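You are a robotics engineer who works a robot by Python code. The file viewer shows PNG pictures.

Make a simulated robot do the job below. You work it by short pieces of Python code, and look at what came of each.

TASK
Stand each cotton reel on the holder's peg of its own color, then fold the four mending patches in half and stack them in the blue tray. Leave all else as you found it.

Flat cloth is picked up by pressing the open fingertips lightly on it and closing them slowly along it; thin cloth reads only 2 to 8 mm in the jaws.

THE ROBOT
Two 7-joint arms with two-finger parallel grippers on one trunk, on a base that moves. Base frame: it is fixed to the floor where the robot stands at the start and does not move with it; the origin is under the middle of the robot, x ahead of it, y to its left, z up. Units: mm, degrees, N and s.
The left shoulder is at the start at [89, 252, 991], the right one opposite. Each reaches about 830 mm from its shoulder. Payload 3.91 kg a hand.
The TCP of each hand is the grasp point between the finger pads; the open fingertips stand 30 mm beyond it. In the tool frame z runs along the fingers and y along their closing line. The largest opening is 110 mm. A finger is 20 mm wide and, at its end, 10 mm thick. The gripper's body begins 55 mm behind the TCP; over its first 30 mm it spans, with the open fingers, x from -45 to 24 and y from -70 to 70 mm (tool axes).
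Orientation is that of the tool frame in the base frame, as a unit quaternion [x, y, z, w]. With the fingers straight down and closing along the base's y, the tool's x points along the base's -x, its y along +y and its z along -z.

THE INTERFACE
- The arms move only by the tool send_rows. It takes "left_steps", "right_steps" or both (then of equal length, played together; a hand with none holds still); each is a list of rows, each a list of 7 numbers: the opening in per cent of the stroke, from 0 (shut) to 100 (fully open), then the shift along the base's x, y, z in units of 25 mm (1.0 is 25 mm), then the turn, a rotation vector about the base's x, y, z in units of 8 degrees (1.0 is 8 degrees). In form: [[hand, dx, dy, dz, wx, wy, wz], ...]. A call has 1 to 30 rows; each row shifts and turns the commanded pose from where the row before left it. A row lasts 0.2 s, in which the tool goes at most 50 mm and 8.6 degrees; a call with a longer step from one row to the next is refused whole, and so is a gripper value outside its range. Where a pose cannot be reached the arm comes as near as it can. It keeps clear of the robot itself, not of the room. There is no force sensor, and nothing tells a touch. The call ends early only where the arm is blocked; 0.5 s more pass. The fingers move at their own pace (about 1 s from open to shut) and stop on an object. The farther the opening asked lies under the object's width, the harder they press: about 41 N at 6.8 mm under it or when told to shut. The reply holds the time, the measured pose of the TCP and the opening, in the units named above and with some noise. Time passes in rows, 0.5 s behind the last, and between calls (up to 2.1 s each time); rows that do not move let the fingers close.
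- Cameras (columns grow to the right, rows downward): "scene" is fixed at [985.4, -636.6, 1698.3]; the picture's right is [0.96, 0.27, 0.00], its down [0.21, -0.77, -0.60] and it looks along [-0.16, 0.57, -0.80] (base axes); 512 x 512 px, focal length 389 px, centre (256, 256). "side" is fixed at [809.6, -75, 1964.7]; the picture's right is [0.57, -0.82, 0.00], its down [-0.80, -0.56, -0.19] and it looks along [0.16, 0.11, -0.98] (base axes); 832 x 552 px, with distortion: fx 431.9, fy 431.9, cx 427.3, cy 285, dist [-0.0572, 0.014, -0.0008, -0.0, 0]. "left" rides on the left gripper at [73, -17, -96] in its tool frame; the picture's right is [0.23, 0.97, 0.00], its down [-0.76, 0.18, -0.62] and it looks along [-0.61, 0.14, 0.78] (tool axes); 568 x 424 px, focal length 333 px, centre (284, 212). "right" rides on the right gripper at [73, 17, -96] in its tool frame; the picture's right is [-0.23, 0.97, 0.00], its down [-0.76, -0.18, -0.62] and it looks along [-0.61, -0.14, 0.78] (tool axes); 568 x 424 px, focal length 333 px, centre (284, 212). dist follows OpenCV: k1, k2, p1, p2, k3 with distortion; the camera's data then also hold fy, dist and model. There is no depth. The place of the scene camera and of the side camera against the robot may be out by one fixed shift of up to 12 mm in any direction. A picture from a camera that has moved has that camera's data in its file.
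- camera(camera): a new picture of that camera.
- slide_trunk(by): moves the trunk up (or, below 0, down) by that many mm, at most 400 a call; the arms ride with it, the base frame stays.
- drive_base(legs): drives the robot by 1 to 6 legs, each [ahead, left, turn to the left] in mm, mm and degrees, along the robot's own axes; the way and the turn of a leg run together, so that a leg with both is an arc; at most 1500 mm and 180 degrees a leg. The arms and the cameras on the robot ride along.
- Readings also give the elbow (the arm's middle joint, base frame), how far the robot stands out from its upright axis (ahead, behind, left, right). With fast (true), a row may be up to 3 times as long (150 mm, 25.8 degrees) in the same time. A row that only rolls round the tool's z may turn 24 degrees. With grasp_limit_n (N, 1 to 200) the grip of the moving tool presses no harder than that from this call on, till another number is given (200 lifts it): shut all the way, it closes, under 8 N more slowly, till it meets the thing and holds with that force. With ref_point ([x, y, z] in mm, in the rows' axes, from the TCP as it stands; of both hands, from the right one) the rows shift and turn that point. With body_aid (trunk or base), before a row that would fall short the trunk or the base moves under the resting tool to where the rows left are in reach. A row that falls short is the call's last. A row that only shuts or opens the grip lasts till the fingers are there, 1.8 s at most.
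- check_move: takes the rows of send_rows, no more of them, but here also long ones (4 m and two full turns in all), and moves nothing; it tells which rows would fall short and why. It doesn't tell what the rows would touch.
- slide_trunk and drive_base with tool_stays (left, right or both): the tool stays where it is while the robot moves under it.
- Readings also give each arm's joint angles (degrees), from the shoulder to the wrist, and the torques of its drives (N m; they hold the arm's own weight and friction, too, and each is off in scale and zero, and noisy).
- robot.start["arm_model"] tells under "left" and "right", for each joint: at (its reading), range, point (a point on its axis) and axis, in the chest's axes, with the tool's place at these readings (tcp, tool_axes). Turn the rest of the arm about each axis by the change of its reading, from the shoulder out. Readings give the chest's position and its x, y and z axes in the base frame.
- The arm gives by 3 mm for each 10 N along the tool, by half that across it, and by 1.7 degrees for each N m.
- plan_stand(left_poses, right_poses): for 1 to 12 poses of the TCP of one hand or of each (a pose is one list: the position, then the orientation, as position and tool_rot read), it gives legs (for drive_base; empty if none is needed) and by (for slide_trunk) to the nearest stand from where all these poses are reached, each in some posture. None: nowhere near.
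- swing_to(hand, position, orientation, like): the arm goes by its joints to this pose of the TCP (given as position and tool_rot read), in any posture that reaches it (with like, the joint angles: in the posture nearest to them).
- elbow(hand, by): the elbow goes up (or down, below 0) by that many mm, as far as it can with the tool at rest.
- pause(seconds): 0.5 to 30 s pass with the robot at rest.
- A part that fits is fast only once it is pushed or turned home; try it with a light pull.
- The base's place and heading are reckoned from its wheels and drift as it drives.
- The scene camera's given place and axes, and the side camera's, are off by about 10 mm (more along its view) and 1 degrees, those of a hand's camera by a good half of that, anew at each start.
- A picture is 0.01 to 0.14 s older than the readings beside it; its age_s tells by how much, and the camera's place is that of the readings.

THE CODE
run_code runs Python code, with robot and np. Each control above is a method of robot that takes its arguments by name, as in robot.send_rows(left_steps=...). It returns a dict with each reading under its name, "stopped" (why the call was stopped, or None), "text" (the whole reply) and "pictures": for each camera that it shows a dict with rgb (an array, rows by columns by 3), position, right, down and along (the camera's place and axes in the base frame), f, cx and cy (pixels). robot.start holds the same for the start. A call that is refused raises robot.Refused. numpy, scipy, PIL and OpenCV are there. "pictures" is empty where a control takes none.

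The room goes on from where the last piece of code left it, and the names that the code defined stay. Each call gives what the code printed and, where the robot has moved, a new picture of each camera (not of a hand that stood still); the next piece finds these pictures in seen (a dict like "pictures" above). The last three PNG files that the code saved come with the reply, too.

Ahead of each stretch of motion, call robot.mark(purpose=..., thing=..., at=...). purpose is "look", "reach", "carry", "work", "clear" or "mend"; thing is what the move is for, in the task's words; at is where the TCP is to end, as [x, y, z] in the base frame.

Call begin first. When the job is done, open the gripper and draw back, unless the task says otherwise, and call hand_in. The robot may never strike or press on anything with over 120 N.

Request:
begin()

```text
The code runs in /workdir/runs/start0.
t: 0.0
left_position: [420.1, 106.5, 1011.5]
left_tool_rot: [-0.004, 1.0, 0.0, 0.002]
left_gripper_width: 110.2
left_joint angles: [136.7, 27.1, -63.5, 109.8, 111.0, -115.3, 90.2]
left_joint torques: [16.65, 0.54, 9.32, -3.14, -0.17, -0.16, 0.17]
left_elbow: [390.1, 379.9, 1060.0]
right_position: [412.8, -277.2, 1012.6]
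right_tool_rot: [-0.002, 1.0, -0.003, -0.002]
right_gripper_width: 110.2
right_joint angles: [19.1, 133.4, 38.9, 116.7, 133.0, -84.1, 45.5]
right_joint torques: [10.45, 6.54, 4.77, -5.63, 0.08, -0.04, -0.05]
right_elbow: [183.1, -480.9, 1216.1]
trunk travel left (down, up): [-250.0, 264.0]
robot x, y, heading: [0.7, 1.3, 0.1]
stands out: [480.0, 320.0, 450.0, 560.0]
chest position: [73.4, 0.0, 1002.7]
chest axes: [[0.8068, 0.0, -0.5908], [0.0, 1.0, 0.0], [0.5908, 0.0, 0.8068]]
at 0 s; pictures: scene, right, left, side
```

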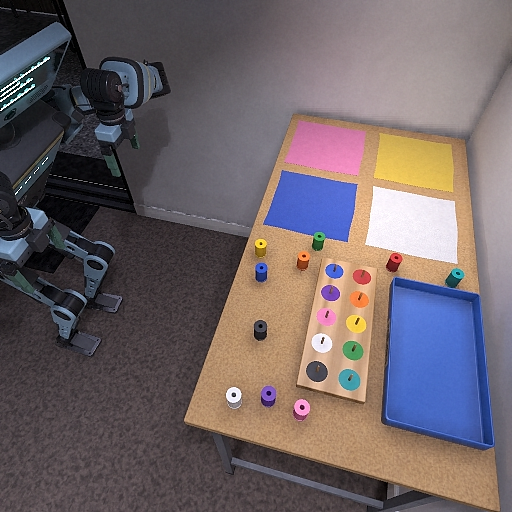

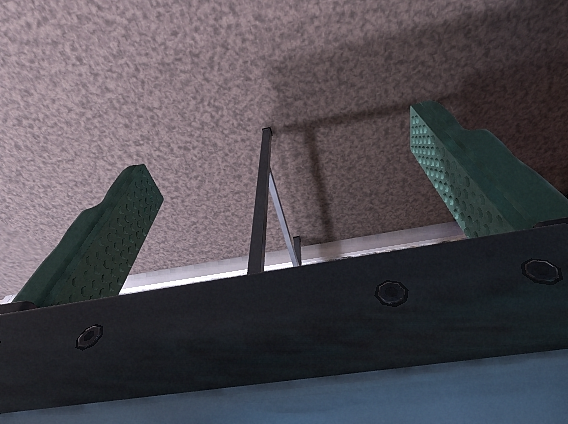

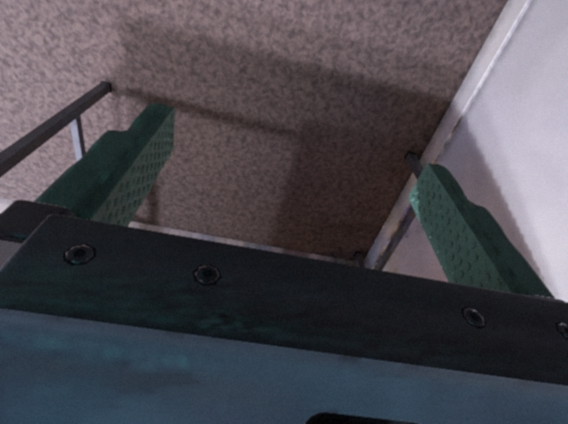

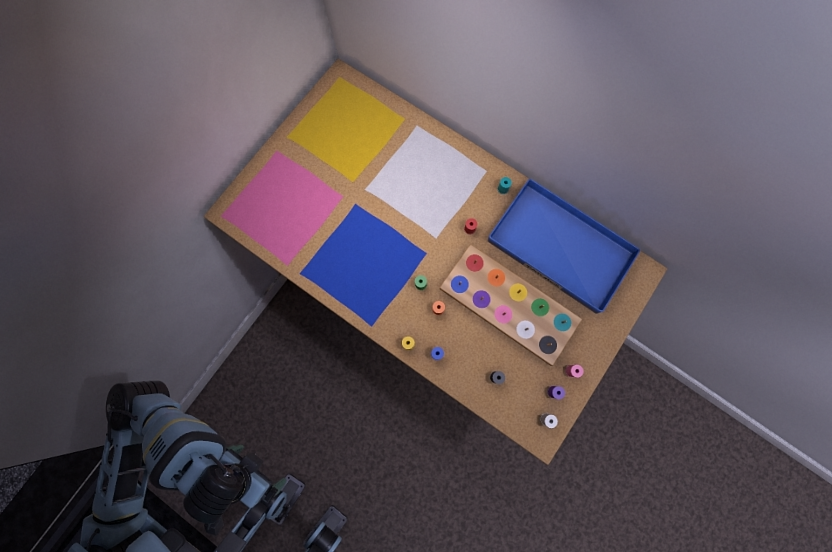

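```python
import numpy as np, cv2, json
from PIL import Image
s=robot.start
print(s.keys())
for k,v in s.items():
    if k not in('pictures','text'): print(k,v)
for k,p in s['pictures'].items():
    print(k,{kk:(vv if kk!='rgb' else vv.shape) for kk,vv in p.items()})
print([m for m in dir(robot) if not m.startswith('_')])
im=s['pictures']['scene']['rgb']
Image.fromarray(im[90:512,170:512]).resize((342*3,422*3),Image.LANCZOS).save('a.png')
im=s['pictures']['side']['rgb']
Image.fromarray(im[40:480,190:690]).resize((500*3,440*3),Image.LANCZOS).save('b.png')
```

```text
dict_keys(['stopped', 'text', 't', 'left_position', 'left_tool_rot', 'left_gripper_width', 'left_joint angles', 'left_joint torques', 'left_elbow', 'right_position', 'right_tool_rot', 'right_gripper_width', 'right_joint angles', 'right_joint torques', 'right_elbow', 'trunk travel left (down, up)', 'robot x, y, heading', 'stands out', 'chest position', 'chest axes', 'pictures', 'arm_model'])
stopped None
t 0.0
left_position [420.1, 106.5, 1011.5]
left_tool_rot [-0.004, 1.0, 0.0, 0.002]
left_gripper_width 110.2
left_joint angles [136.7, 27.1, -63.5, 109.8, 111.0, -115.3, 90.2]
left_joint torques [16.65, 0.54, 9.32, -3.14, -0.17, -0.16, 0.17]
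left_elbow [390.1, 379.9, 1060.0]
right_position [412.8, -277.2, 1012.6]
right_tool_rot [-0.002, 1.0, -0.003, -0.002]
right_gripper_width 110.2
right_joint angles [19.1, 133.4, 38.9, 116.7, 133.0, -84.1, 45.5]
right_joint torques [10.45, 6.54, 4.77, -5.63, 0.08, -0.04, -0.05]
right_elbow [183.1, -480.9, 1216.1]
trunk travel left (down, up) [-250.0, 264.0]
robot x, y, heading [0.7, 1.3, 0.1]
stands out [480.0, 320.0, 450.0, 560.0]
chest position [73.4, 0.0, 1002.7]
chest axes [[0.8068, 0.0, -0.5908], [0.0, 1.0, 0.0], [0.5908, 0.0, 0.8068]]
arm_model {'left': {'at': [136.68, 27.07, -63.51, 109.84, 110.97, -115.27, 90.18], 'range': [[-66.0, 170.0], [-23.0, 147.0], [-147.0, 147.0], [2.0, 144.0], [-164.0, 164.0], [-115.0, 115.0], [-172.0, 172.0]], 'point': [[20.0, 182.0, 0.0], [20.0, 252.0, 0.0], [81.0, 297.4, 64.7], [222.0, 379.5, 233.7], [214.2, 295.4, 292.2], [162.1, 106.5, 364.6], [194.7, 106.5, 320.3]], 'axis': [[0.0, -1.0, 0.0], [-0.7275, 0.0, 0.6861], [-0.6109, -0.4551, -0.6478], [0.7904, -0.3972, -0.4664], [0.2497, 0.9041, -0.3467], [-0.8052, -0.0051, -0.593], [-0.593, 0.0003, 0.8052]], 'slides': [False, False, False, False, False, False, False], 'tcp': [274.7, 106.5, 211.6], 'tool_axes': [[-0.8052, -0.0083, -0.593], [-0.0065, 1.0, -0.0052], [0.593, -0.0003, -0.8052]]}, 'right': {'at': [19.1, 133.35, 38.92, 116.67, 133.05, -84.13, 45.53], 'range': [[-66.0, 170.0], [-23.0, 147.0], [-147.0, 147.0], [2.0, 144.0], [-164.0, 164.0], [-115.0, 115.0], [-172.0, 172.0]], 'point': [[20.0, -182.0, 0.0], [20.0, -252.0, 0.0], [-2.4, -324.6, 64.8], [-37.2, -481.1, 236.5], [26.1, -424.8, 294.8], [156.5, -276.1, 362.0], [188.8, -276.4, 317.5]], 'axis': [[0.0, -1.0, 0.0], [-0.945, 0.0, -0.3272], [-0.2246, -0.7271, 0.6487], [-0.7787, 0.5341, 0.3291], [0.6243, 0.7118, 0.3219], [0.5771, -0.6979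, 0.4241], [0.5876, -0.0058, -0.8091]], 'slides': [False, False, False, False, False, False, False], 'tcp': [268.1, -277.2, 208.3], 'tool_axes': [[-0.8091, -0.0036, -0.5876], [0.0005, 1.0, -0.0068], [0.5876, -0.0058, -0.8091]]}}
scene {'position': array([ 985.4, -636.6, 1698.3]), 'right': array([0.9642, 0.265 , 0.    ]), 'down': array([ 0.2127, -0.7741, -0.5962]), 'along': array([-0.158 ,  0.5749, -0.8028]), 'f': 388.6, 'cx': 256.0, 'cy': 256.0, 'age_s': 0.096, 'rgb': (512, 512, 3)}
right {'position': array([ 340.8, -259.6, 1108.6]), 'right': array([ 0.225 ,  0.9743, -0.0071]), 'down': array([ 0.7643, -0.172 ,  0.6215]), 'along': array([ 0.6044, -0.1453, -0.7834]), 'f': 332.7, 'cx': 284.0, 'cy': 212.0, 'age_s': 0.044, 'rgb': (424, 568, 3)}
left {'position': array([ 346.9,   88.4, 1107. ]), 'right': array([-0.234 ,  0.9722, -0.0018]), 'down': array([0.7584, 0.1837, 0.6254]), 'along': array([ 0.6084,  0.145 , -0.7803]), 'f': 332.7, 'cx': 284.0, 'cy': 212.0, 'age_s': 0.039, 'rgb': (424, 568, 3)}
side {'position': array([ 809.6,  -75. , 1964.7]), 'right': array([ 0.5746, -0.8184,  0.    ]), 'down': array([-0.8034, -0.5641, -0.1908]), 'along': array([ 0.1561,  0.1096, -0.9816]), 'f': 431.9, 'cx': 427.3, 'cy': 285.0, 'fy': 431.9, 'dist': array([-0.0572,  0.014 , -0.0008, -0.    ,  0.    ]), 'model': 'radial', 'age_s': 0.061, 'rgb': (552, 832, 3)}
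['Refused', 'start']
at 0 s; pictures: a.png, b.png
```

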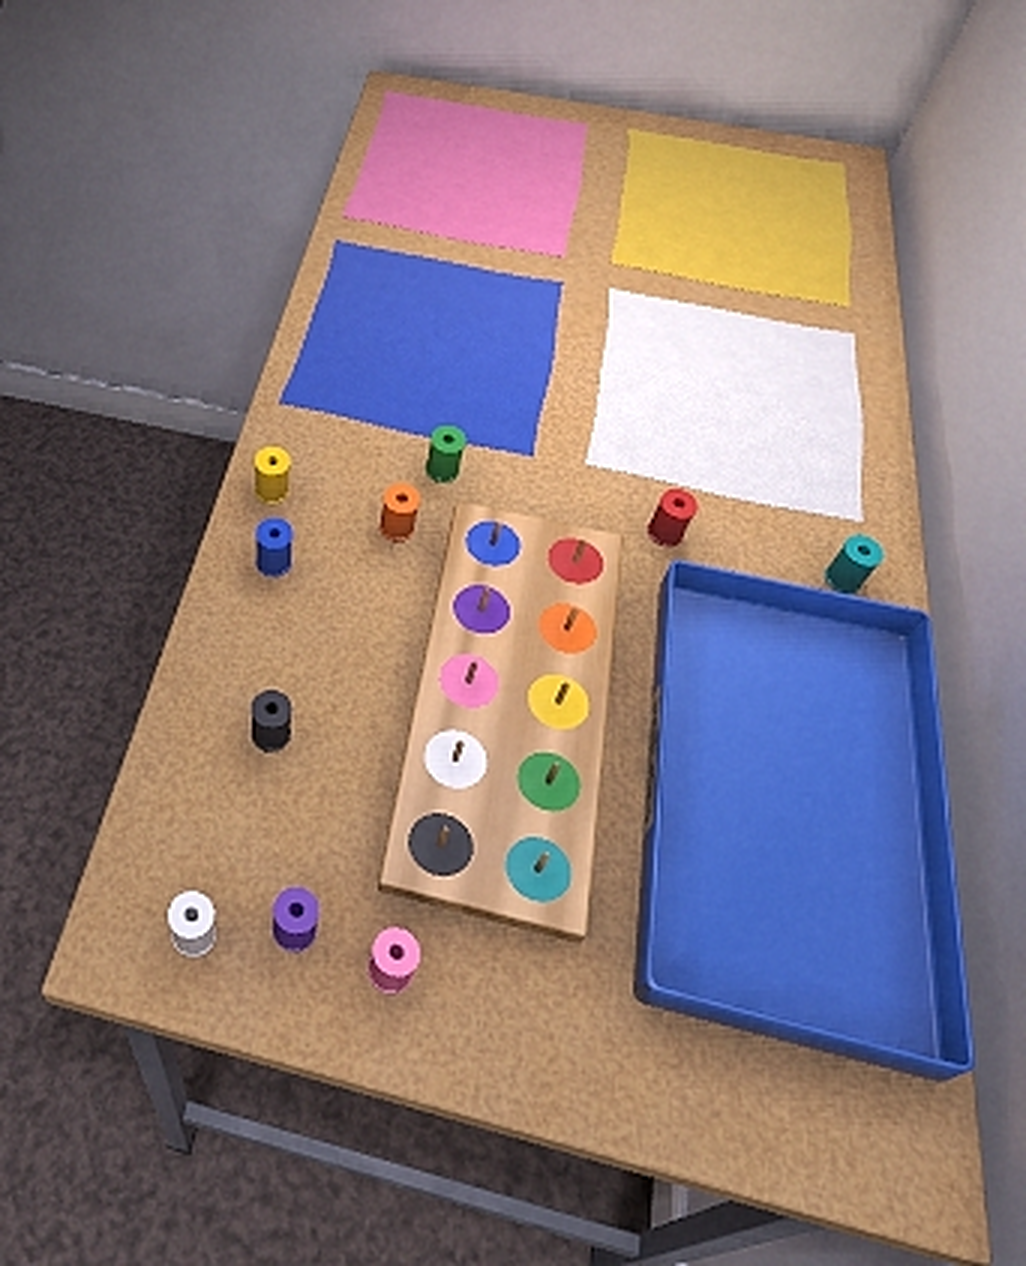

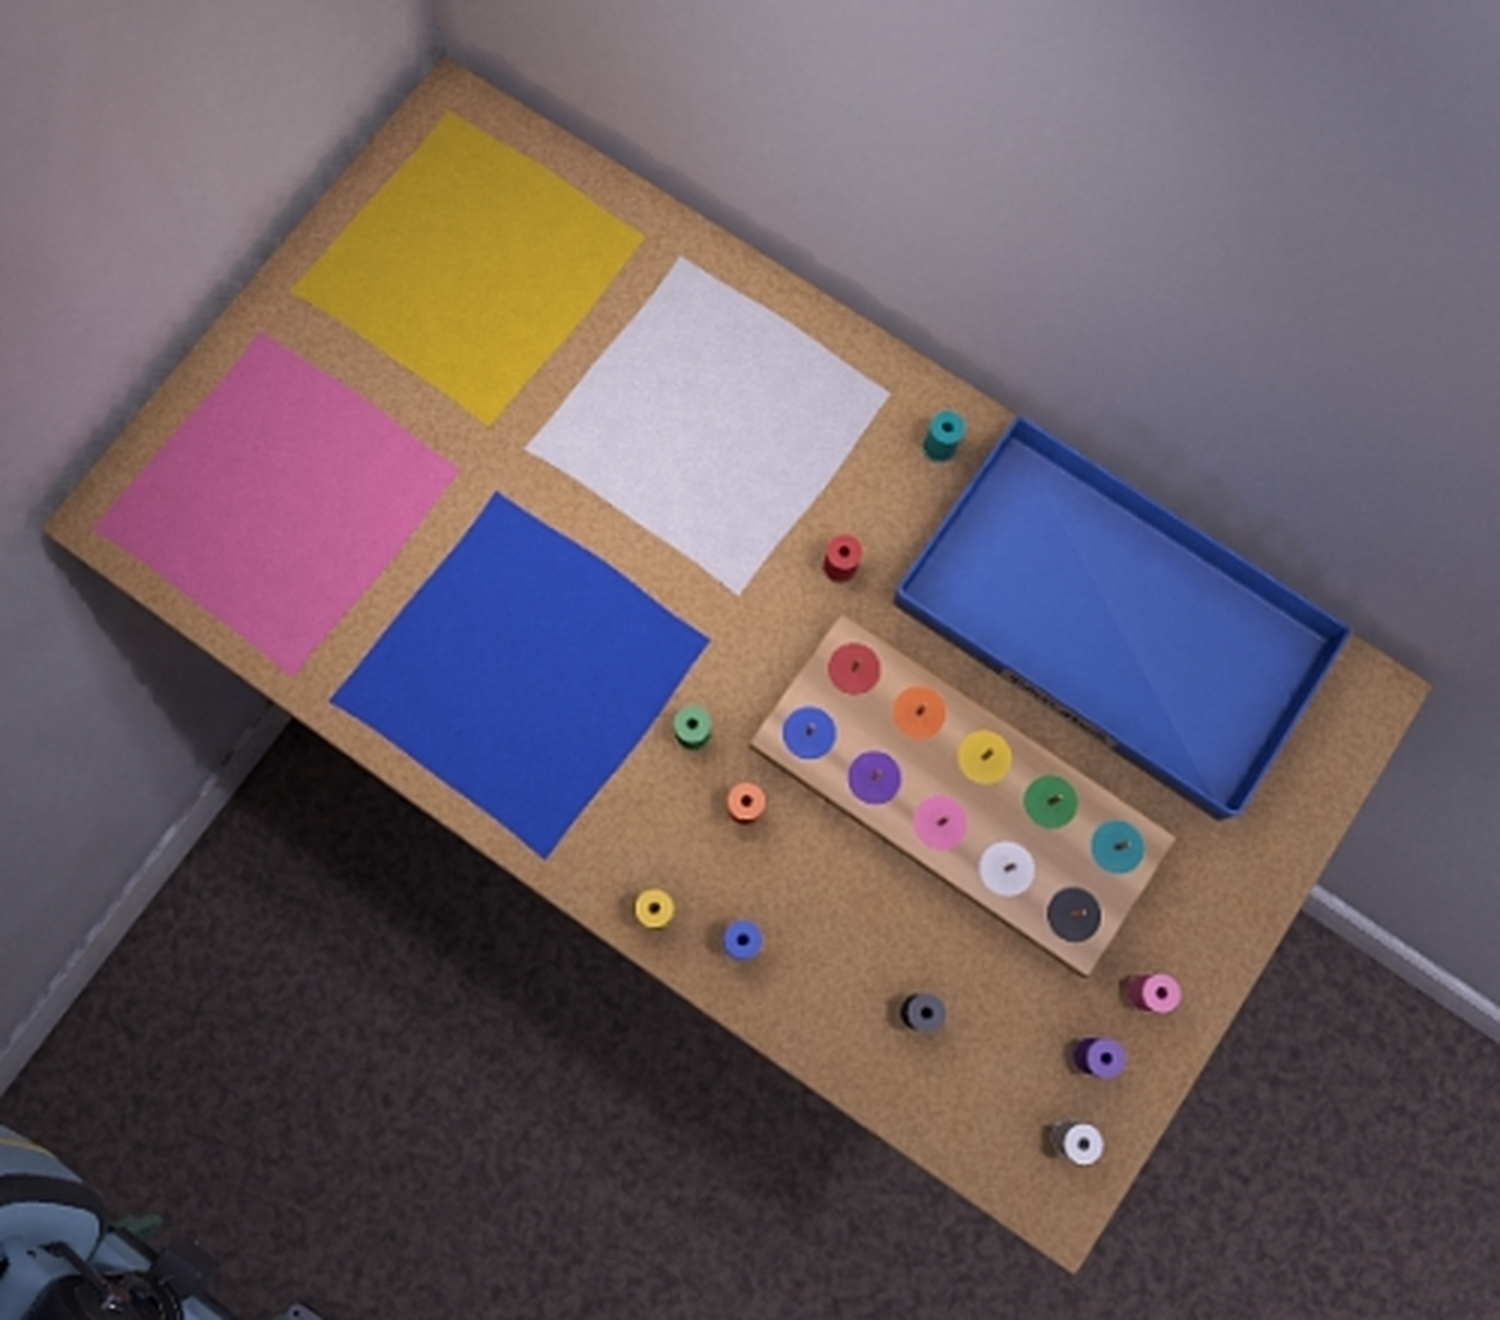

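```python
from scipy.spatial.transform import Rotation as Rot
from scipy.optimize import least_squares
np.set_printoptions(precision=2,suppress=True,linewidth=160)
def ray(c,uv):
    uv=np.array(uv,float)
    x=(uv[0]-c['cx'])/c['f']; y=(uv[1]-c['cy'])/c.get('fy',c['f'])
    if 'dist' in c:
        K=np.eye(3)
        p=cv2.undistortPoints(np.array([[[x,y]]]),K,np.array(c['dist'],float))[0,0]; x,y=p
    d=np.array(c['along'])+x*np.array(c['right'])+y*np.array(c['down'])
    return np.array(c['position'],float),d/np.linalg.norm(d)
def proj(c,P):
    P=np.array(P,float); d=P-np.array(c['position'])
    z=d@np.array(c['along']); x=d@np.array(c['right'])/z; y=d@np.array(c['down'])/z
    if 'dist' in c:
        k1,k2,p1,p2,k3=c['dist']; r2=x*x+y*y; k=1+k1*r2+k2*r2*r2+k3*r2**3
        x,y=x*k+2*p1*x*y+p2*(r2+2*x*x), y*k+p1*(r2+2*y*y)+2*p2*x*y
    return np.stack([c['cx']+c['f']*x,c['cy']+c.get('fy',c['f'])*y],-1)
def onz(c,uv,z):
    o,d=ray(c,uv); return o+d*(z-o[2])/d[2]
def tri(obs):
    A=np.zeros((3,3));b=np.zeros(3);rs=[]
    for c,uv in obs:
        o,d=ray(c,uv);M=np.eye(3)-np.outer(d,d);A+=M;b+=M@o;rs.append((o,M))
    P=np.linalg.solve(A,b)
    return P,max(np.linalg.norm(M@(P-o)) for o,M in rs)
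def snap(name,n=1):
    ims=[]
    for i in range(n):
        r=robot.camera(camera=name); p=r['pictures'][name]; ims.append(p['rgb'].astype(float))
    p=dict(p); p['rgb']=np.clip(np.mean(ims,0)+.5,0,255).astype(np.uint8); p['r']={k:v for k,v in r.items() if k not in('pictures','text')}
    return p
def crop(im,x0,y0,x1,y1,k,fn,grid=0):
    a=Image.fromarray(im[y0:y1,x0:x1]).resize(((x1-x0)*k,(y1-y0)*k),Image.BICUBIC); a.save(fn)
S0=snap('scene',6); D0=snap('side',6)
print(S0['r']['t'],D0['r']['t'])
crop(S0['rgb'],210,220,400,430,6,'a.png')
crop(D0['rgb'],390,200,610,440,6,'b.png')
```

```text
Traceback (most recent call last):
  File "code2", line 37, in <module>
    print(S0['r']['t'],D0['r']['t'])
          ~~~~~~~^^^^^
KeyError: 't'
at 0 s; pictures: none, as the robot has not moved
```

```python
print(S0['r'],D0['r'])
crop(S0['rgb'],210,220,400,430,6,'a.png')
crop(D0['rgb'],390,200,610,440,6,'b.png')
```

```text
{'stopped': None, 'taken': ''} {'stopped': None, 'taken': ''}
at 0 s; pictures: a.png, b.png
```

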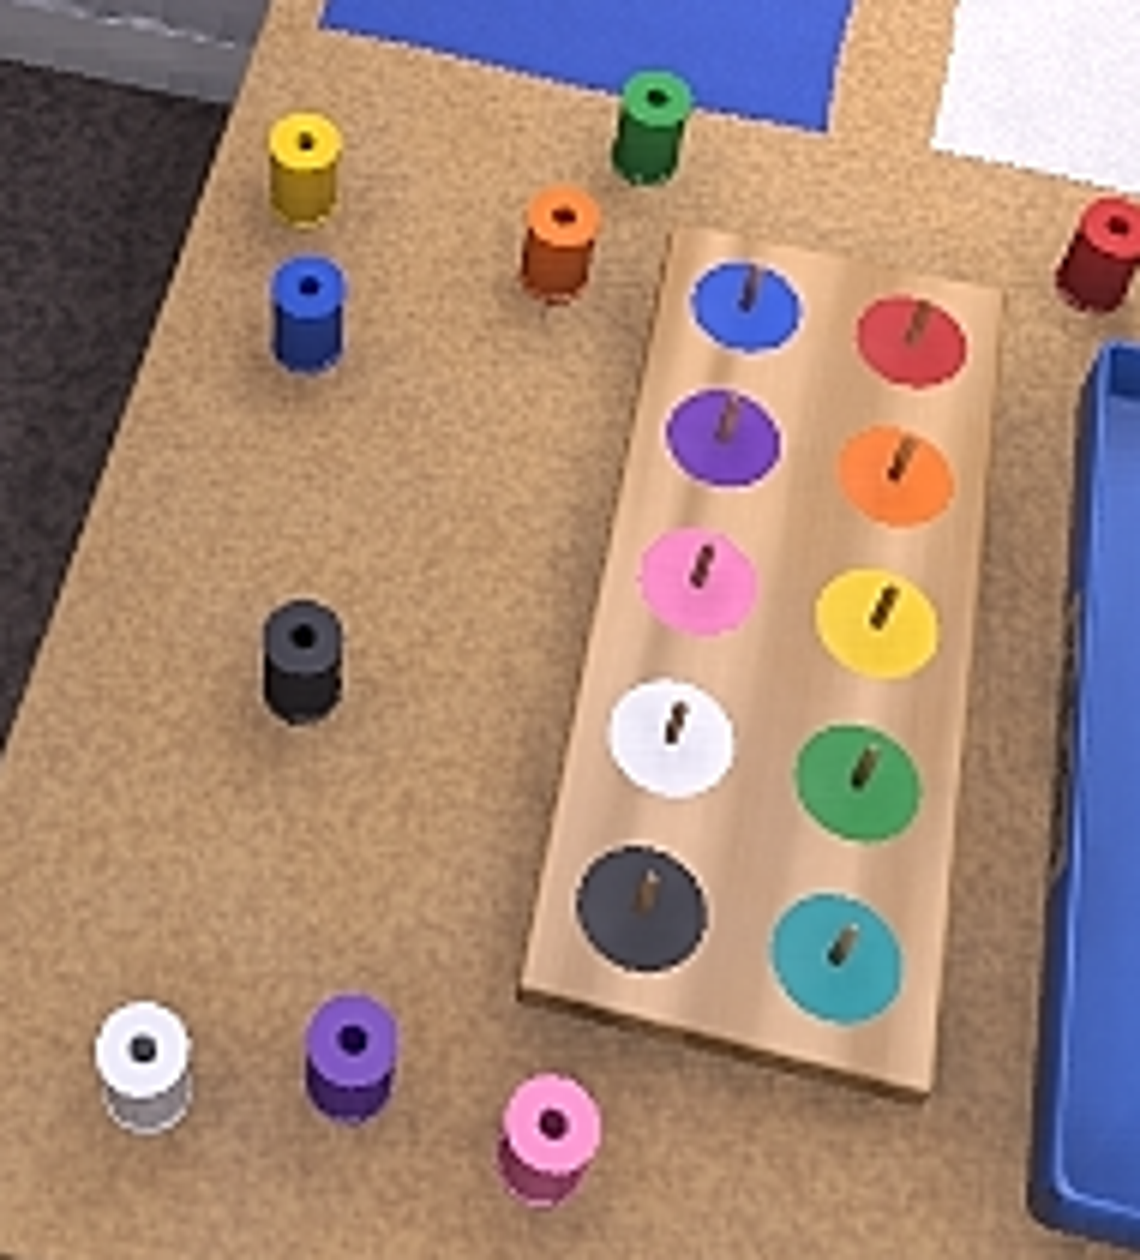

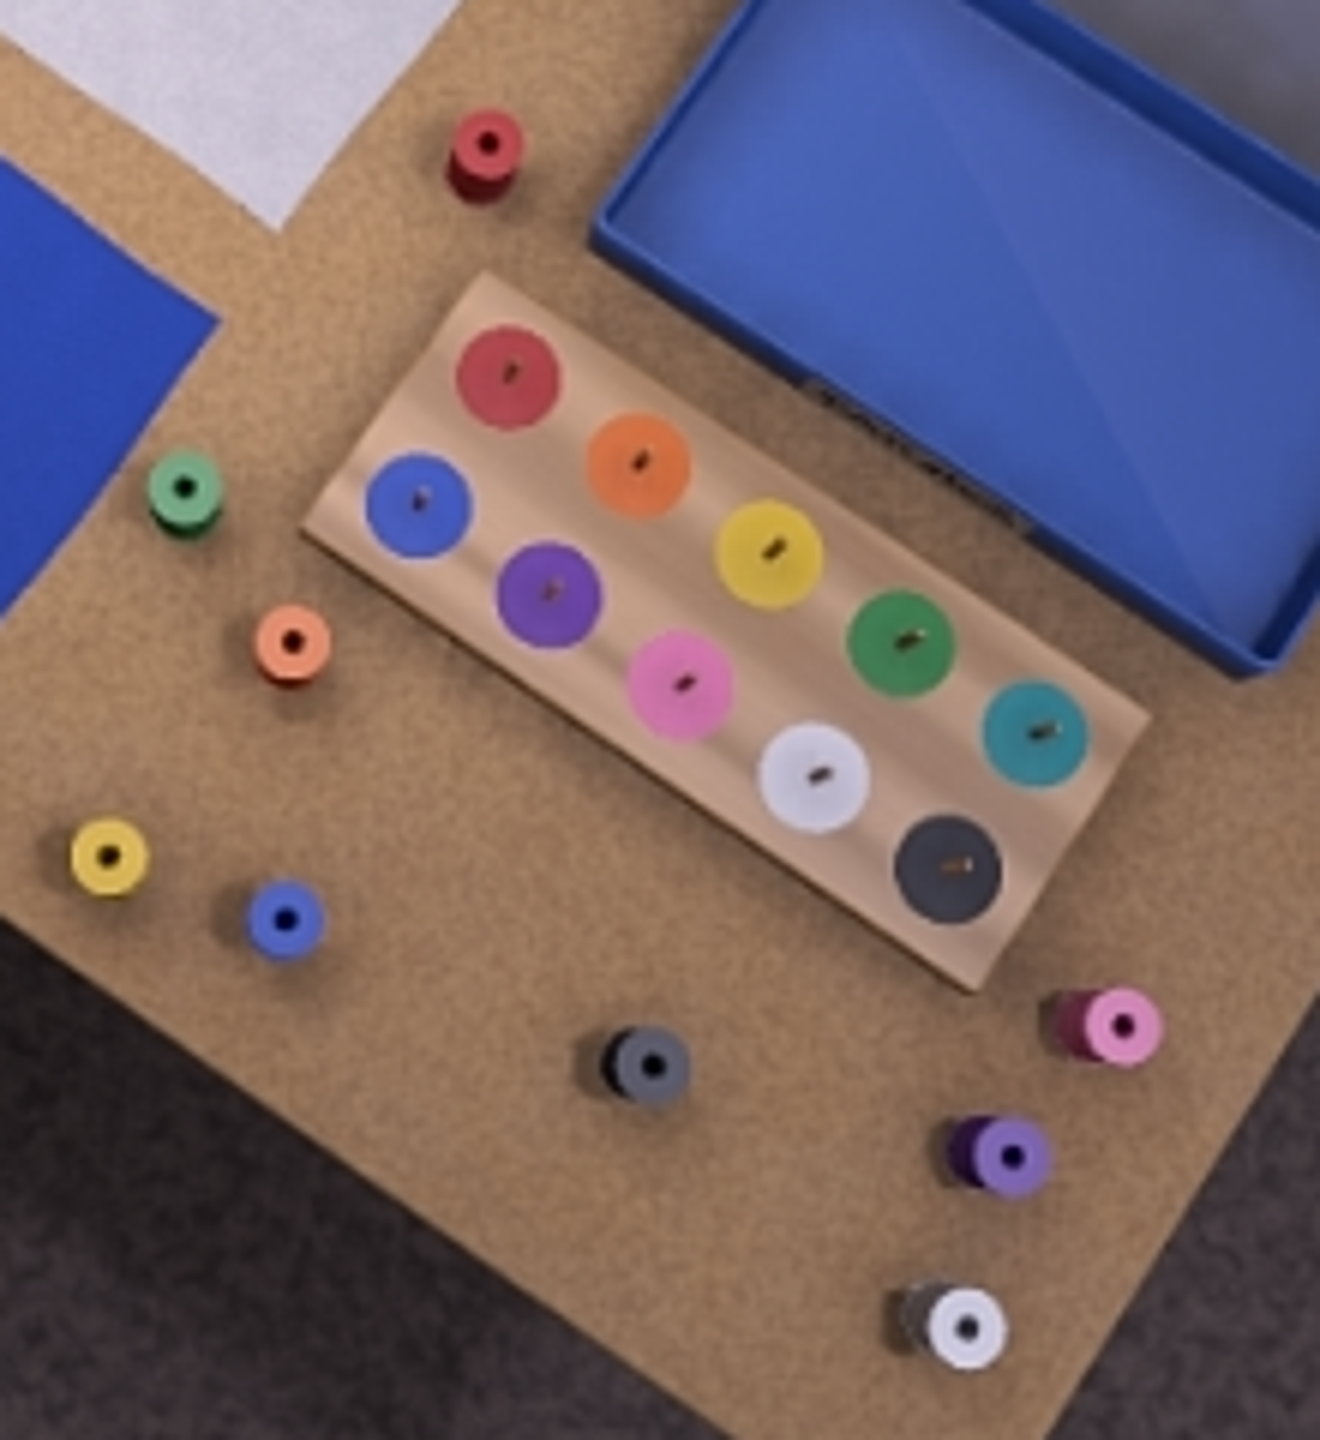

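```python
sA=lambda x,y:(210+x/6,220+y/6)
dA=lambda x,y:(390+x/6,200+y/6)
sB=lambda x,y:(170+x/3,90+y/3)
dB=lambda x,y:(190+x/3,40+y/3)
F={}
F['r_yellow']=(sA(305,141),dA(109,856))
F['r_blue']=(sA(309,286),dA(286,919))
F['r_green']=(sA(657,97),dA(185,486))
F['r_orange']=(sA(564,215),dA(293,641))
F['r_red']=(sA(1118,225),dA(489,143))
F['r_black']=(sA(303,636),dA(653,1065))
F['r_white']=(sA(143,1049),dA(967,1327))
F['r_purple']=(sA(352,1039),dA(1012,1156))
F['r_pink']=(sA(552,1124),dA(1123,1025))
F['r_teal']=(sB(863,551),dB(947,427))
F['p_blue']=(sA(747,307),dA(419,505))
F['p_purple']=(sA(723,438),dA(549,595))
F['p_pink']=(sA(699,581),dA(681,685))
F['p_white']=(sA(671,738),dA(814,777))
F['p_black']=(sA(642,908),dA(948,869))
F['p_red']=(sA(911,341),dA(508,378))
F['p_orange']=(sA(896,476),dA(638,465))
F['p_yellow']=(sA(877,623),dA(769,554))
F['p_green']=(sA(857,783),dA(901,643))
F['p_teal']=(sA(836,959),dA(1035,734))
F['pt_black']=(sA(652,876),dA(968,864))
F['pt_teal']=(sA(852,930),dA(1056,728))
F['t_nr']=(sB(44,992),dB(1075,1272))
F['t_nl']=(sB(370,72),dB(44,530))
F['t_fl']=(sB(886,148),dB(446,57))
F['t_fr']=(sB(990,1258),dB(1432,684))
F['pink_nl']=(sB(386,93),dB(94,527));F['pink_fl']=(sB(587,123),dB(260,332));F['pink_fr']=(sB(565,256),dB(459,468));F['pink_nr']=(sB(343,216),dB(292,677))
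F['yel_nl']=(sB(630,129),dB(293,291));F['yel_fl']=(sB(845,163),dB(450,111));F['yel_fr']=(sB(849,305),dB(644,236));F['yel_nr']=(sB(612,263),dB(489,427))
F['blu_nl']=(sB(336,240),dB(330,701));F['blu_fl']=(sB(563,282),dB(497,491));F['blu_fr']=(sB(534,455),dB(710,640));F['blu_nr']=(sB(281,403),dB(545,859))
F['whi_nl']=(sB(610,289),dB(525,449));F['whi_fl']=(sB(854,334),dB(681,257));F['whi_fr']=(sB(862,520),dB(890,394));F['whi_nr']=(sB(586,464),dB(739,595))
F['tray_nl']=(sB(673,563),dB(899,594));F['tray_fl']=(sB(927,612),dB(1019,419));F['tray_fr']=(sB(970,1068),dB(1347,631));F['tray_nr']=(sB(648,988),dB(1233,812))
W0={}
for k,(a,b) in F.items():
    P,e=tri([(S0,a),(D0,b)]);W0[k]=P;print(k,P,round(e,1))
```

```text
r_yellow [829.62  -0.26 873.78] 5.3
r_blue [851.17 -75.69 871.86] 5.0
r_green [977.48  65.08 876.23] 4.3
r_orange [949.38 -10.95 874.38] 4.2
r_red [1182.23   45.08  877.24] 2.0
r_black [ 890.23 -234.97  867.36] 4.1
r_white [ 876.27 -401.89  861.05] 4.0
r_purple [ 945.98 -379.56  862.18] 3.2
r_pink [1019.27 -389.49  861.64] 2.5
r_teal [1335.58   35.59  875.04] 0.9
p_blue [1034.93  -19.96  848.44] 3.3
p_purple [1034.98  -88.93  847.1 ] 3.0
p_pink [1035.79 -158.06  845.25] 2.7
p_white [1036.17 -227.75  842.54] 2.4
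p_black [1036.83 -297.39  840.53] 2.0
p_red [1105.72  -19.76  849.22] 2.4
p_orange [1106.89  -88.61  847.27] 2.0
p_yellow [1107.38 -157.92  845.  ] 1.9
p_green [1108.19 -227.27  842.46] 1.8
p_teal [1109.04 -297.46  840.18] 1.5
pt_black [1036.71 -297.05  872.17] 2.3
pt_teal [1108.61 -297.46  870.53] 1.1
t_nr [ 784.73 -468.39  812.23] 5.2
t_nl [782.69 667.02 837.7 ] 8.5
t_fl [1393.86  659.65  848.7 ] 2.9
t_fr [1413.72 -462.96  822.34] 2.3
pink_nl [811.49 629.96 837.06] 9.0
pink_fl [1054.55  623.09  844.16] 5.5
pink_fr [1055.54  386.02  838.15] 4.7
pink_nr [809.17 388.97 836.17] 6.4
yel_nl [1105.27  623.29  845.41] 5.7
yel_fl [1347.27  618.61  848.28] 3.1
yel_fr [1348.17  384.46  841.18] 2.7
yel_nr [1104.97  388.19  837.87] 3.8
blu_nl [811.3  346.34 837.47] 6.7
blu_fl [1057.78  343.18  839.03] 4.5
blu_fr [1057.19  102.24  833.63] 2.7
blu_nr [810.21 106.39 829.16] 5.2
whi_nl [1106.78  347.72  836.99] 3.9
whi_fl [1351.81  343.02  839.69] 2.0
whi_fr [1351.28  101.32  837.38] 0.4
whi_nr [1106.52  104.97  833.18] 3.2
tray_nl [1181.69  -14.99  868.56] 0.7
tray_fl [1382.81  -13.3   873.66] 1.0
tray_fr [1392.35 -362.56  859.59] 2.7
tray_nr [1191.57 -363.47  848.59] 1.3
at 0 s; pictures: none, as the robot has not moved
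```

```python
def adj(c,p):
    c=dict(c);R=Rot.from_rotvec(np.radians(p[3:6]))
    c['position']=np.array(c['position'])+p[:3]
    for k in('right','down','along'): c[k]=R.apply(c[k])
    return c
keys=list(F)
def grp(k):
    if k.startswith('r_'):return 0
    if k.startswith('p_'):return 1
    if k.startswith('pt_'):return 2
    if k.startswith('tray'):return 4
    return 3
def res(x):
    a=adj(S0,x[:6]);b=adj(D0,x[6:12]);zs=x[12:17];r=[x[0:3]/8,x[3:6]/.6,x[6:9]/8,x[9:12]/.6]
    for i,k in enumerate(keys):
        P=np.r_[x[17+2*i:19+2*i],zs[grp(k)]]
        w=1/.25 if grp(k)<2 else (1/.7 if grp(k)<4 else 1/2)
        r+= [(proj(a,P)-F[k][0])*w,(proj(b,P)-F[k][1])*w]
    return np.concatenate(r)
x0=np.r_[np.zeros(12),870,845,872,835,865,np.concatenate([W0[k][:2] for k in keys])]
o=least_squares(res,x0,loss='soft_l1');x=o.x
print(x[:17],np.sqrt(np.mean(o.fun**2)))
W1={k:np.r_[x[17+2*i:19+2*i],x[12+grp(k)]] for i,k in enumerate(keys)}
for k in keys: print(k,W1[k])
Sadj,Dadj=x[:6].copy(),x[6:12].copy()
DOWN=[0,1,0,0]
for nm,kw in [('R reels',dict(right_poses=[list(W1[k])+DOWN for k in ['r_white','r_pink','r_black','p_teal','p_red','r_yellow']])),
 ('L teal',dict(left_poses=[list(W1[k])+DOWN for k in ['r_teal']])),
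 ('R teal',dict(right_poses=[list(W1[k])+DOWN for k in ['r_teal','p_teal']]))]:
    try: print(nm,robot.plan_stand(**kw))
    except Exception as e: print(nm,e)
g=lambda im:(255*(im/255.)**0.6).astype(np.uint8)
crop(g(S0['rgb']),0,0,220,380,3,'a.png')
crop(g(D0['rgb']),0,330,400,552,3,'b.png')
```

```text
[  3.07   4.1   -7.17   0.11  -0.01  -0.45  -3.07  -4.1    7.17  -0.17  -0.21   0.14 881.59 857.   887.34 838.15 873.81] 0.2882504471431895
r_yellow [835.47  -5.92 881.59]
r_blue [856.76 -81.4  881.59]
r_green [982.45  59.54 881.59]
r_orange [954.23 -16.72 881.59]
r_red [1186.31   39.61  881.59]
r_black [ 895.1  -239.9   881.59]
r_white [ 881.14 -404.21  881.59]
r_purple [ 949.45 -382.62  881.59]
r_pink [1021.14 -392.63  881.59]
r_teal [1338.09   29.3   881.59]
p_blue [1038.99  -26.23  857.  ]
p_purple [1038.69  -95.04  857.  ]
p_pink [1039.08 -163.92  857.  ]
p_white [1038.94 -233.22  857.  ]
p_black [1039.18 -302.01  857.  ]
p_red [1109.34  -25.94  857.  ]
p_orange [1109.95  -94.85  857.  ]
p_yellow [1109.79 -164.02  857.  ]
p_green [1109.89 -232.97  857.  ]
p_teal [1110.1  -302.36  857.  ]
pt_black [1039.07 -301.67  887.34]
pt_teal [1109.62 -302.52  887.34]
t_nr [ 791.95 -468.56  838.15]
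t_nl [789.7  664.85 838.15]
t_fl [1406.22  666.89  838.15]
t_fr [1409.71 -465.22  838.15]
pink_nl [818.66 627.29 838.15]
pink_fl [1062.28  625.89  838.15]
pink_fr [1061.77  383.09  838.15]
pink_nr [815.53 385.07 838.15]
yel_nl [1113.68  627.17  838.15]
yel_fl [1358.78  624.88  838.15]
yel_fr [1355.96  383.33  838.15]
yel_nr [1111.1   385.03  838.15]
blu_nl [817.62 343.16 838.15]
blu_fl [1064.05  340.62  838.15]
blu_fr [1062.01   96.87  838.15]
blu_nr [816.48  99.84 838.15]
whi_nl [1112.67  343.94  838.15]
whi_fl [1358.85  340.71  838.15]
whi_fr [1356.64   97.2   838.15]
whi_nr [1111.06   99.33  838.15]
tray_nl [1185.47  -20.53  873.81]
tray_fl [1388.14  -17.2   873.81]
tray_fr [1389.99 -366.79  873.81]
tray_nr [1188.56 -368.26  873.81]
R reels {'stopped': None, 'text': 'legs: [[525.0, 75.0, 0.0]]\nby: 0.0', 'legs': [[525.0, 75.0, 0.0]], 'by': 0.0, 'pictures': {}}
L teal {'stopped': None, 'text': 'legs: [[675.0, -150.0, 0.0], [0.0, 0.0, -15.0]]\nby: 100.0', 'legs': [[675.0, -150.0, 0.0], [0.0, 0.0, -15.0]], 'by': 100.0, 'pictures': {}}
R teal {'stopped': None, 'text': 'legs: [[675.0, 225.0, 0.0], [0.0, 0.0, 15.0]]\nby: 100.0', 'legs': [[675.0, 225.0, 0.0], [0.0, 0.0, 15.0]], 'by': 100.0, 'pictures': {}}
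at 0 s; pictures: scene, side, a.png, b.png
```

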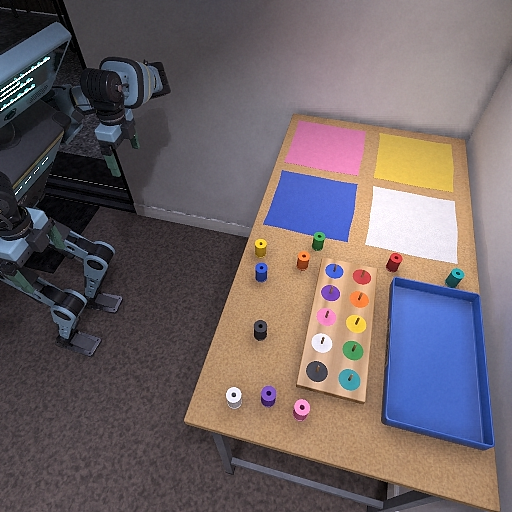

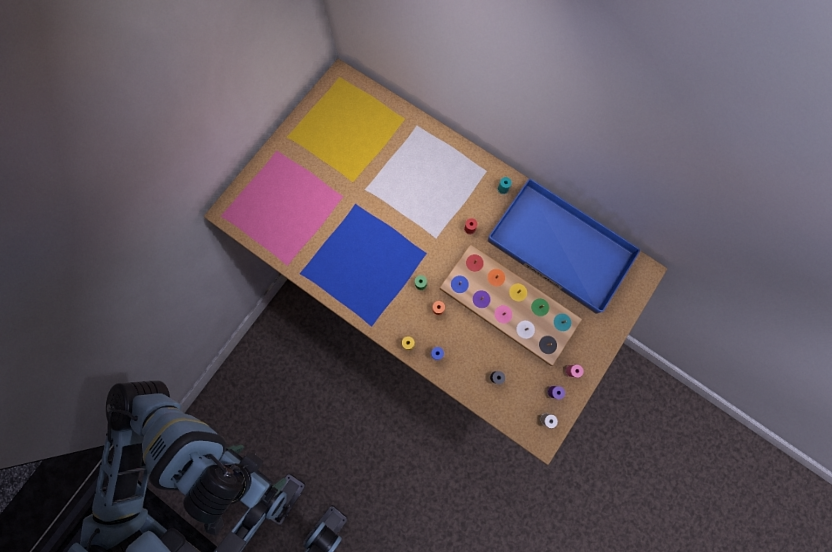

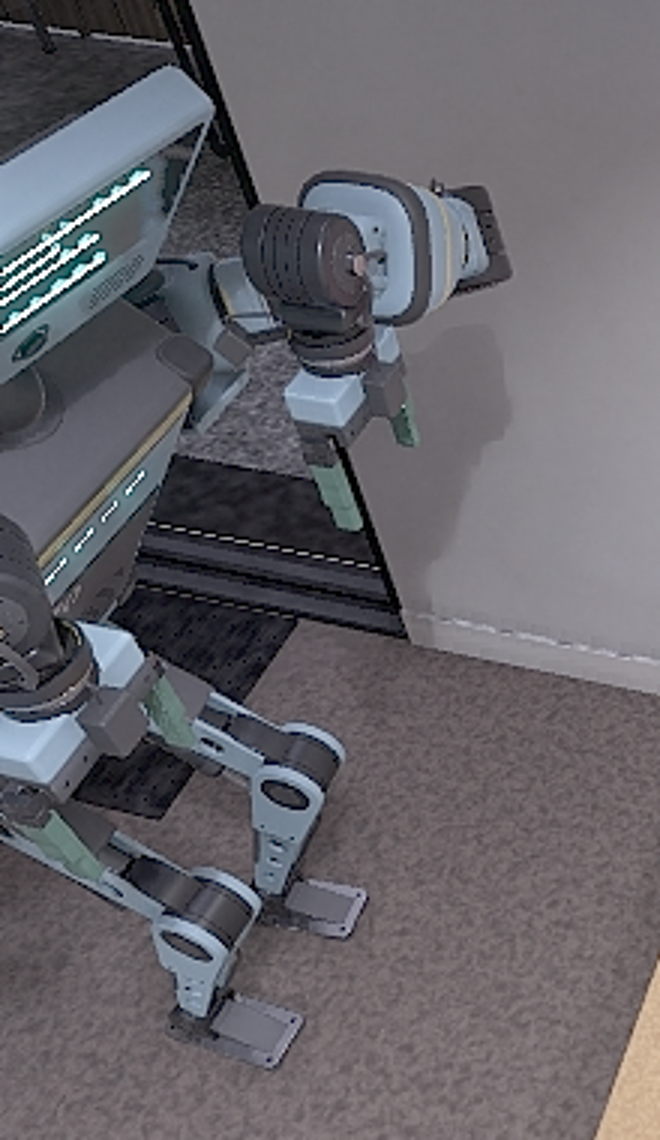

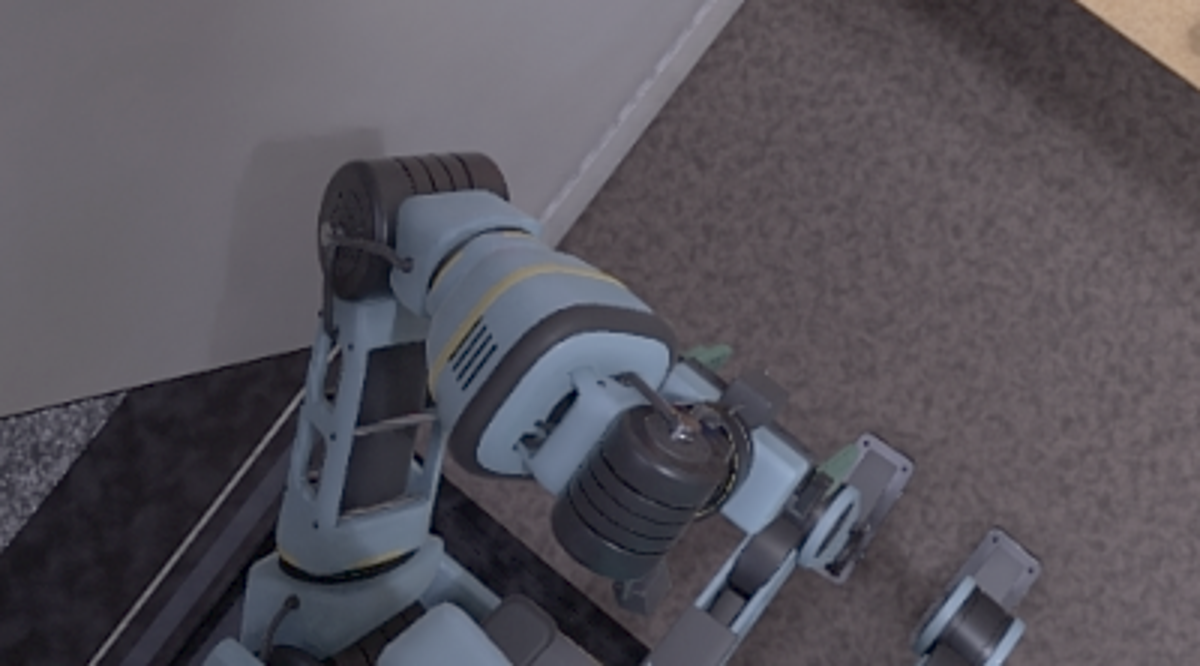

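```python
Sc=adj(S0,Sadj);Dc=adj(D0,Dadj)
sC=lambda x,y:(x/3,y/3); dC=lambda x,y:(x/3,330+y/3)
for nm,a,b in [('Lknee',(283,793),(832,527)),('Rknee',(187,945),(1010,645)),('Lf1',(367,888),(868,435)),('Lf2',(350,937),(912,467)),('Rf1',(303,1015),(997,530)),('Rf2',(275,1067),(1040,568)),('wristnut',(358,264),(685,430)),('ltipL',(410,444),(728,350)),('ltipR',(350,528),(852,450))]:
    print(nm,tri([(Sc,sC(*a)),(Dc,dC(*b))]))
print('left wall',onz(Sc,sC(410,643),0),onz(Sc,sC(660,693),0),onz(Dc,dC(557,250),0),onz(Dc,dC(742,5),0))
print('back wall',onz(Dc,(624,343),0),onz(Dc,(830,481),0))
print('leg',onz(Sc,sB(185,1152),0),onz(s['pictures']['right'],(267,130),0),onz(s['pictures']['right'],(298,238),0),onz(s['pictures']['left'],(410,157),0),onz(s['pictures']['left'],(106,88),0))
AM=s['arm_model']
def fk(h,q,chest=None):
    m=AM[h];R=np.eye(3);t=np.zeros(3);pts=[];axs=[]
    for i in range(7):
        p=np.array(m['point'][i]);a=np.array(m['axis'][i]);a=a/np.linalg.norm(a)
        pts.append(R@p+t);axs.append(R@a)
        Ri=Rot.from_rotvec(a*np.radians(q[i]-m['at'][i])).as_matrix()
        t=R@(p-Ri@p)+t;R=R@Ri
    P=R@np.array(m['tcp'])+t;T=R@np.array(m['tool_axes']).T
    pts=np.array(pts);axs=np.array(axs)
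    if chest is not None:
        c,C=chest;P=C@P+c;T=C@T;pts=pts@C.T+c;axs=axs@C.T
    return P,T,pts,axs
def chest_of(r): return np.array(r['chest position']),np.array(r['chest axes']).T
for h in('left','right'):
    P,T,pts,axs=fk(h,s[h+'_joint angles'],chest_of(s));print(P,'\n',T,'\n',pts)
print(fk('left',[0]*7))
```

```text
Lknee (array([150.59,  61.56, 446.88]), np.float64(3.1592204138251523))
Rknee (array([ 171.85, -175.02,  468.69]), np.float64(9.290295942747244))
Lf1 (array([122.29, 131.06,  80.63]), np.float64(0.010002254021546801))
Lf2 (array([113.4 ,  59.25,  41.45]), np.float64(2.8374640817410053))
Rf1 (array([124.49, -90.11,  70.65]), np.float64(0.28787828755554934))
Rf2 (array([ 112.56, -168.67,   49.36]), np.float64(1.2483674152817272))
wristnut (array([ 474.15,   91.12, 1212.62]), np.float64(1.3333246961208816))
ltipL (array([437.24, 147.42, 996.86]), np.float64(2.718794260298846))
ltipR (array([434.13,  31.42, 992.7 ]), np.float64(3.3047976045869465))
left wall [-93.8  700.66   0.  ] [421.04 704.81   0.  ] [ 23.05 681.4    0.  ] [470.76 684.89   0.  ]
back wall [1426.91 -759.64    0.  ] [ 1436.92 -1859.46     0.  ]
leg [ 842.9  -443.65    0.  ] [ 819.81 -440.41    0.  ] [1356.61 -437.16    0.  ] [840.59 692.77   0.  ] [ 839.95 -396.65    0.  ]
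[ 420.16  106.77 1011.36] 
 [[-1.   -0.01  0.  ]
 [-0.01  1.   -0.  ]
 [-0.   -0.   -1.  ]] 
 [[  89.54  182.    990.88]
 [  89.54  252.    990.88]
 [ 176.95  297.45 1007.07]
 [ 390.49  379.66 1060.19]
 [ 418.84  295.62 1112.04]
 [ 419.77  106.77 1201.33]
 [ 419.88  106.77 1146.33]]
[ 412.83 -277.17 1012.19] 
 [[-1.   -0.   -0.  ]
 [-0.    1.   -0.01]
 [ 0.   -0.01 -1.  ]] 
 [[  89.54 -182.    990.88]
 [  89.54 -252.    990.88]
 [ 109.77 -324.54 1056.46]
 [ 183.17 -480.89 1215.67]
 [ 268.67 -424.55 1225.2 ]
 [ 413.51 -275.82 1202.13]
 [ 413.3  -276.19 1147.14]]
(array([  19.89,  252.03, -829.96]), array([[-1., -0., -0.],
       [-0.,  1.,  0.],
       [ 0., -0., -1.]]), array([[  20.  ,  182.  ,    0.  ],
       [  20.  ,  252.  ,    0.  ],
       [  20.01,  251.96,  -99.84],
       [  50.02,  251.94, -332.83],
       [  20.03,  251.99, -431.09],
       [  19.97,  252.01, -639.99],
       [  19.95,  251.99, -695.  ]]), array([[ 0., -1.,  0.],
       [ 1.,  0., -0.],
       [ 0., -0.,  1.],
       [ 0., -1.,  0.],
       [-0.,  0.,  1.],
       [-0., -1., -0.],
       [ 0., -0.,  1.]]))
at 0 s; pictures: none, as the robot has not moved
```

```python
from scipy.spatial.transform import Slerp
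RD=Rot.from_quat([0,1,0,0])
def ori(yaw=0,tilt=0,side=0):
    # tilt>0: fingertips point ahead (about the closing line, before yaw); side: about base x before yaw
    return Rot.from_euler('z',yaw,degrees=True)*Rot.from_euler('x',side,degrees=True)*Rot.from_euler('y',-tilt,degrees=True)*RD
ST={k:v for k,v in s.items() if k not in('pictures','text','arm_model')}
GR={'left':100.,'right':100.}
def cur(h): return np.array(ST[h+'_position'],float),Rot.from_quat(ST[h+'_tool_rot'])
def row(g,p0,R0,p1,R1): return [float(g)]+list((np.array(p1)-p0)/25)+list(np.degrees((R1*R0.inv()).as_rotvec())/8)
def chk(h,poses,off=(0,0,0),start=None):
    p,R=cur(h);rows=[]
    for P,Q in poses:
        P=np.array(P,float)-off;rows.append(row(50,p,R,P,Q));p,R=P,Q
    try: return robot.check_move(**{h+'_steps':rows})
    except Exception as e: return {'text':'REF '+str(e)}
C0=np.array([-12,14,-11.])
Wc={k:v+C0 for k,v in W1.items()}
up=np.array([0,0,70.])
for X,Y in[(490,30)]:
  for col in['white','purple','pink','black','blue','yellow','orange','green']:
    a=Wc['r_'+col];b=Wc['p_'+col]+[0,0,43]
    r=chk('right',[(a+up,RD),(a,RD),(a+up,RD),(b+up,RD),(b,RD)],off=(X,Y,0))
    print(X,Y,col,r['text'])
print(r)
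```

```text
490 30 white every row is in reach
490 30 purple right hand would fall short: row 4, 5 (row 4: joint 2 at its end (1 is at the shoulder); short by 41.0 mm and 0.0 degrees; another posture of the arm reaches the last pose; with body_aid the robot looks for a place from which the rows are in reach)
490 30 pink every row is in reach
490 30 black every row is in reach
490 30 blue right hand would fall short: row 1, 2, 3, 4, 5 (row 1: joint 2 at its end (1 is at the shoulder); short by 4.0 mm and 0.0 degrees; another posture of the arm reaches the last pose; with body_aid the robot looks for a place from which the rows are in reach)
490 30 yellow right hand would fall short: row 1, 2, 3, 4, 5 (row 1: joint 2 at its end (1 is at the shoulder); short by 86.0 mm and 0.0 degrees; another posture of the arm reaches the last pose; with body_aid the robot looks for a place from which the rows are in reach)
490 30 orange right hand would fall short: row 1, 2, 3, 4, 5 (row 1: joint 2 at its end (1 is at the shoulder); short by 87.0 mm and 0.0 degrees; another posture of the arm reaches the last pose; with body_aid the robot looks for a place from which the rows are in reach)
490 30 green right hand would fall short: row 1, 2, 3, 4 (row 1: joint 2 at its end (1 is at the shoulder); short by 170.0 mm and 0.0 degrees; another posture of the arm reaches the last pose; with body_aid the robot looks for a place from which the rows are in reach)
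{'stopped': None, 'text': 'right hand would fall short: row 1, 2, 3, 4 (row 1: joint 2 at its end (1 is at the shoulder); short by 170.0 mm and 0.0 degrees; another posture of the arm reaches the last pose; with body_aid the robot looks for a place from which the rows are in reach)', 'right hand would fall short': 'row 1, 2, 3, 4 (row 1: joint 2 at its end (1 is at the shoulder); short by 170.0 mm and 0.0 degrees; another posture of the arm reaches the last pose; with body_aid the robot looks for a place from which the rows are in reach)', 'pictures': {}}
at 0 s; pictures: scene, side
```

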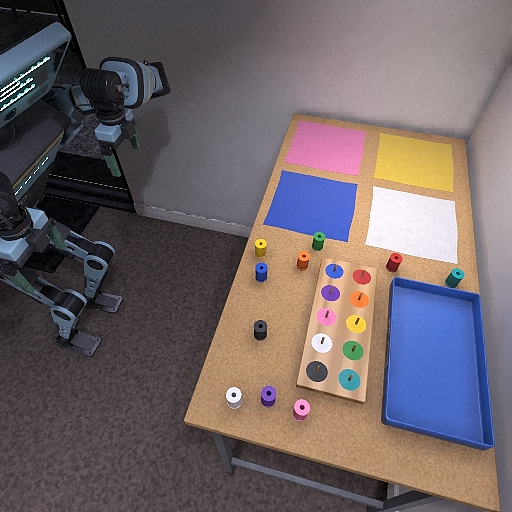

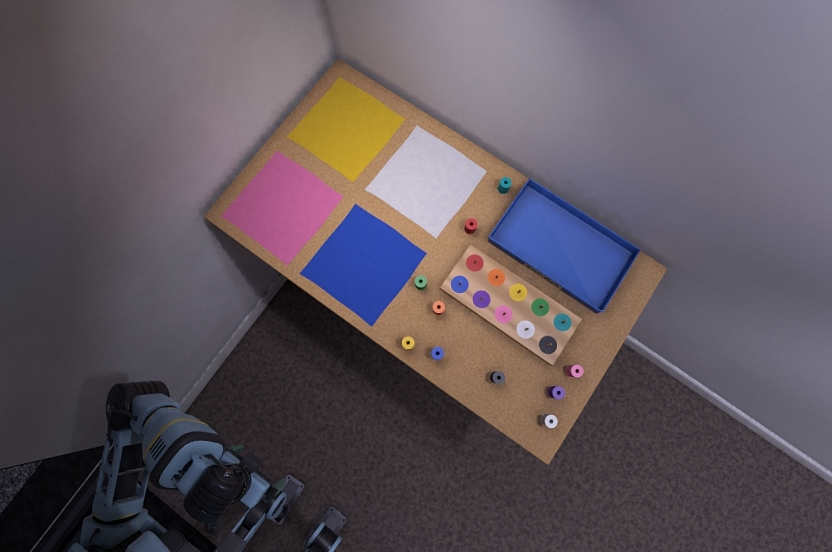

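```python
def ik(h,P,R,q0,chest,wq=0.02,it=60):
    lo,hi=np.array(AM[h]['range']).T;q=np.array(q0,float);Rm=R.as_matrix()
    for _ in range(it):
        p,T,pts,ax=fk(h,q,chest)
        e=np.r_[(P-p)/300,Rot.from_matrix(Rm@T.T).as_rotvec()]
        J=np.vstack([np.cross(ax,p-pts).T/300,ax.T])
        dq=J.T@np.linalg.solve(J@J.T+1e-4*np.eye(6),e)
        n=np.abs(dq).max()
        if n>.3:dq*=.3/n
        q=np.clip(q+np.degrees(dq),lo,hi)
        if np.linalg.norm(e)<3e-4:break
    return q,np.linalg.norm(e)*300,pts
def chest_guess(by,X=0,Y=0):
    b=np.radians(36.2*(1-by/264));return np.array([X+73*np.sin(b)/.59,Y,1003+by]),Rot.from_euler('y',b).as_matrix()
qn=[90,45,-55,70,110,-75,45]
print(fk('left',qn,chest_guess(120))[:2])
for by in(0,80,130,180):
  print('by',by)
  for k in['r_white','r_yellow','r_green','p_green','p_black']:
    P=Wc[k]+[0,0,43*(k[0]=='p')];ch=chest_guess(by,530,30)
    q,e,pts=ik('right',P,RD,qn,ch);print('  ',k,q.round(),round(e,1),pts[3].round())
```

```text
(array([638.69, 263.95, 987.73]), array([[-0.91, -0.36,  0.21],
       [-0.39,  0.56, -0.73],
       [ 0.15, -0.75, -0.65]]))
by 0
   r_white [100.  97. -51. 133. 101. -97.  38.] 0.0 [ 612. -555. 1016.]
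   r_yellow [ 120.   11.  -71.  132.   98. -107.  121.] 0.0 [ 951. -257.  966.]
   r_green [ 124.    5.  -75.   98.   89. -105.   92.] 0.1 [ 953. -225.  983.]
   p_green [ 122.   42.  -69.   92.   87. -109.   50.] 0.0 [ 887. -422.  982.]
   p_black [ 117.   58.  -63.  109.   92. -110.   50.] 0.0 [ 819. -489.  973.]
by 80
   r_white [ 84.  94. -63. 132.  89. -86.  38.] 0.0 [ 610. -556. 1085.]
   r_yellow [ 101.   15.  -82.  131.   83. -102.  115.] 0.0 [ 922. -278. 1000.]
   r_green [107.   7. -83.  96.  82. -97.  88.] 0.0 [ 932. -231. 1030.]
   p_green [106.  41. -75.  89.  83. -98.  47.] 0.0 [ 867. -420. 1038.]
   p_black [101.  58. -71. 106.  85. -99.  47.] 0.0 [ 797. -489. 1034.]
by 130
   r_white [ 74.  90. -69. 128.  82. -79.  39.] 0.0 [ 615. -555. 1121.]
   r_yellow [ 90.  17. -88. 128.  74. -98. 110.] 0.0 [ 900. -289. 1027.]
   r_green [ 97.   7. -88.  92.  78. -91.  85.] 0.0 [ 915. -230. 1060.]
   p_green [ 96.  40. -79.  85.  80. -92.  44.] 0.0 [ 857. -412. 1072.]
   p_black [ 91.  56. -75. 103.  81. -92.  45.] 0.0 [ 788. -484. 1071.]
by 180
   r_white [ 64.  86. -74. 123.  76. -74.  39.] 0.1 [ 623. -552. 1153.]
   r_yellow [ 80.  18. -93. 123.  67. -93. 105.] 0.0 [ 876. -296. 1056.]
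   r_green [ 86.   6. -92.  86.  75. -86.  81.] 0.0 [ 896. -225. 1090.]
   p_green [ 86.  37. -81.  79.  78. -86.  41.] 0.0 [ 848. -399. 1105.]
   p_black [ 81.  54. -78.  97.  77. -86.  43.] 0.0 [ 782. -473. 1106.]
at 0 s; pictures: none, as the robot has not moved
```

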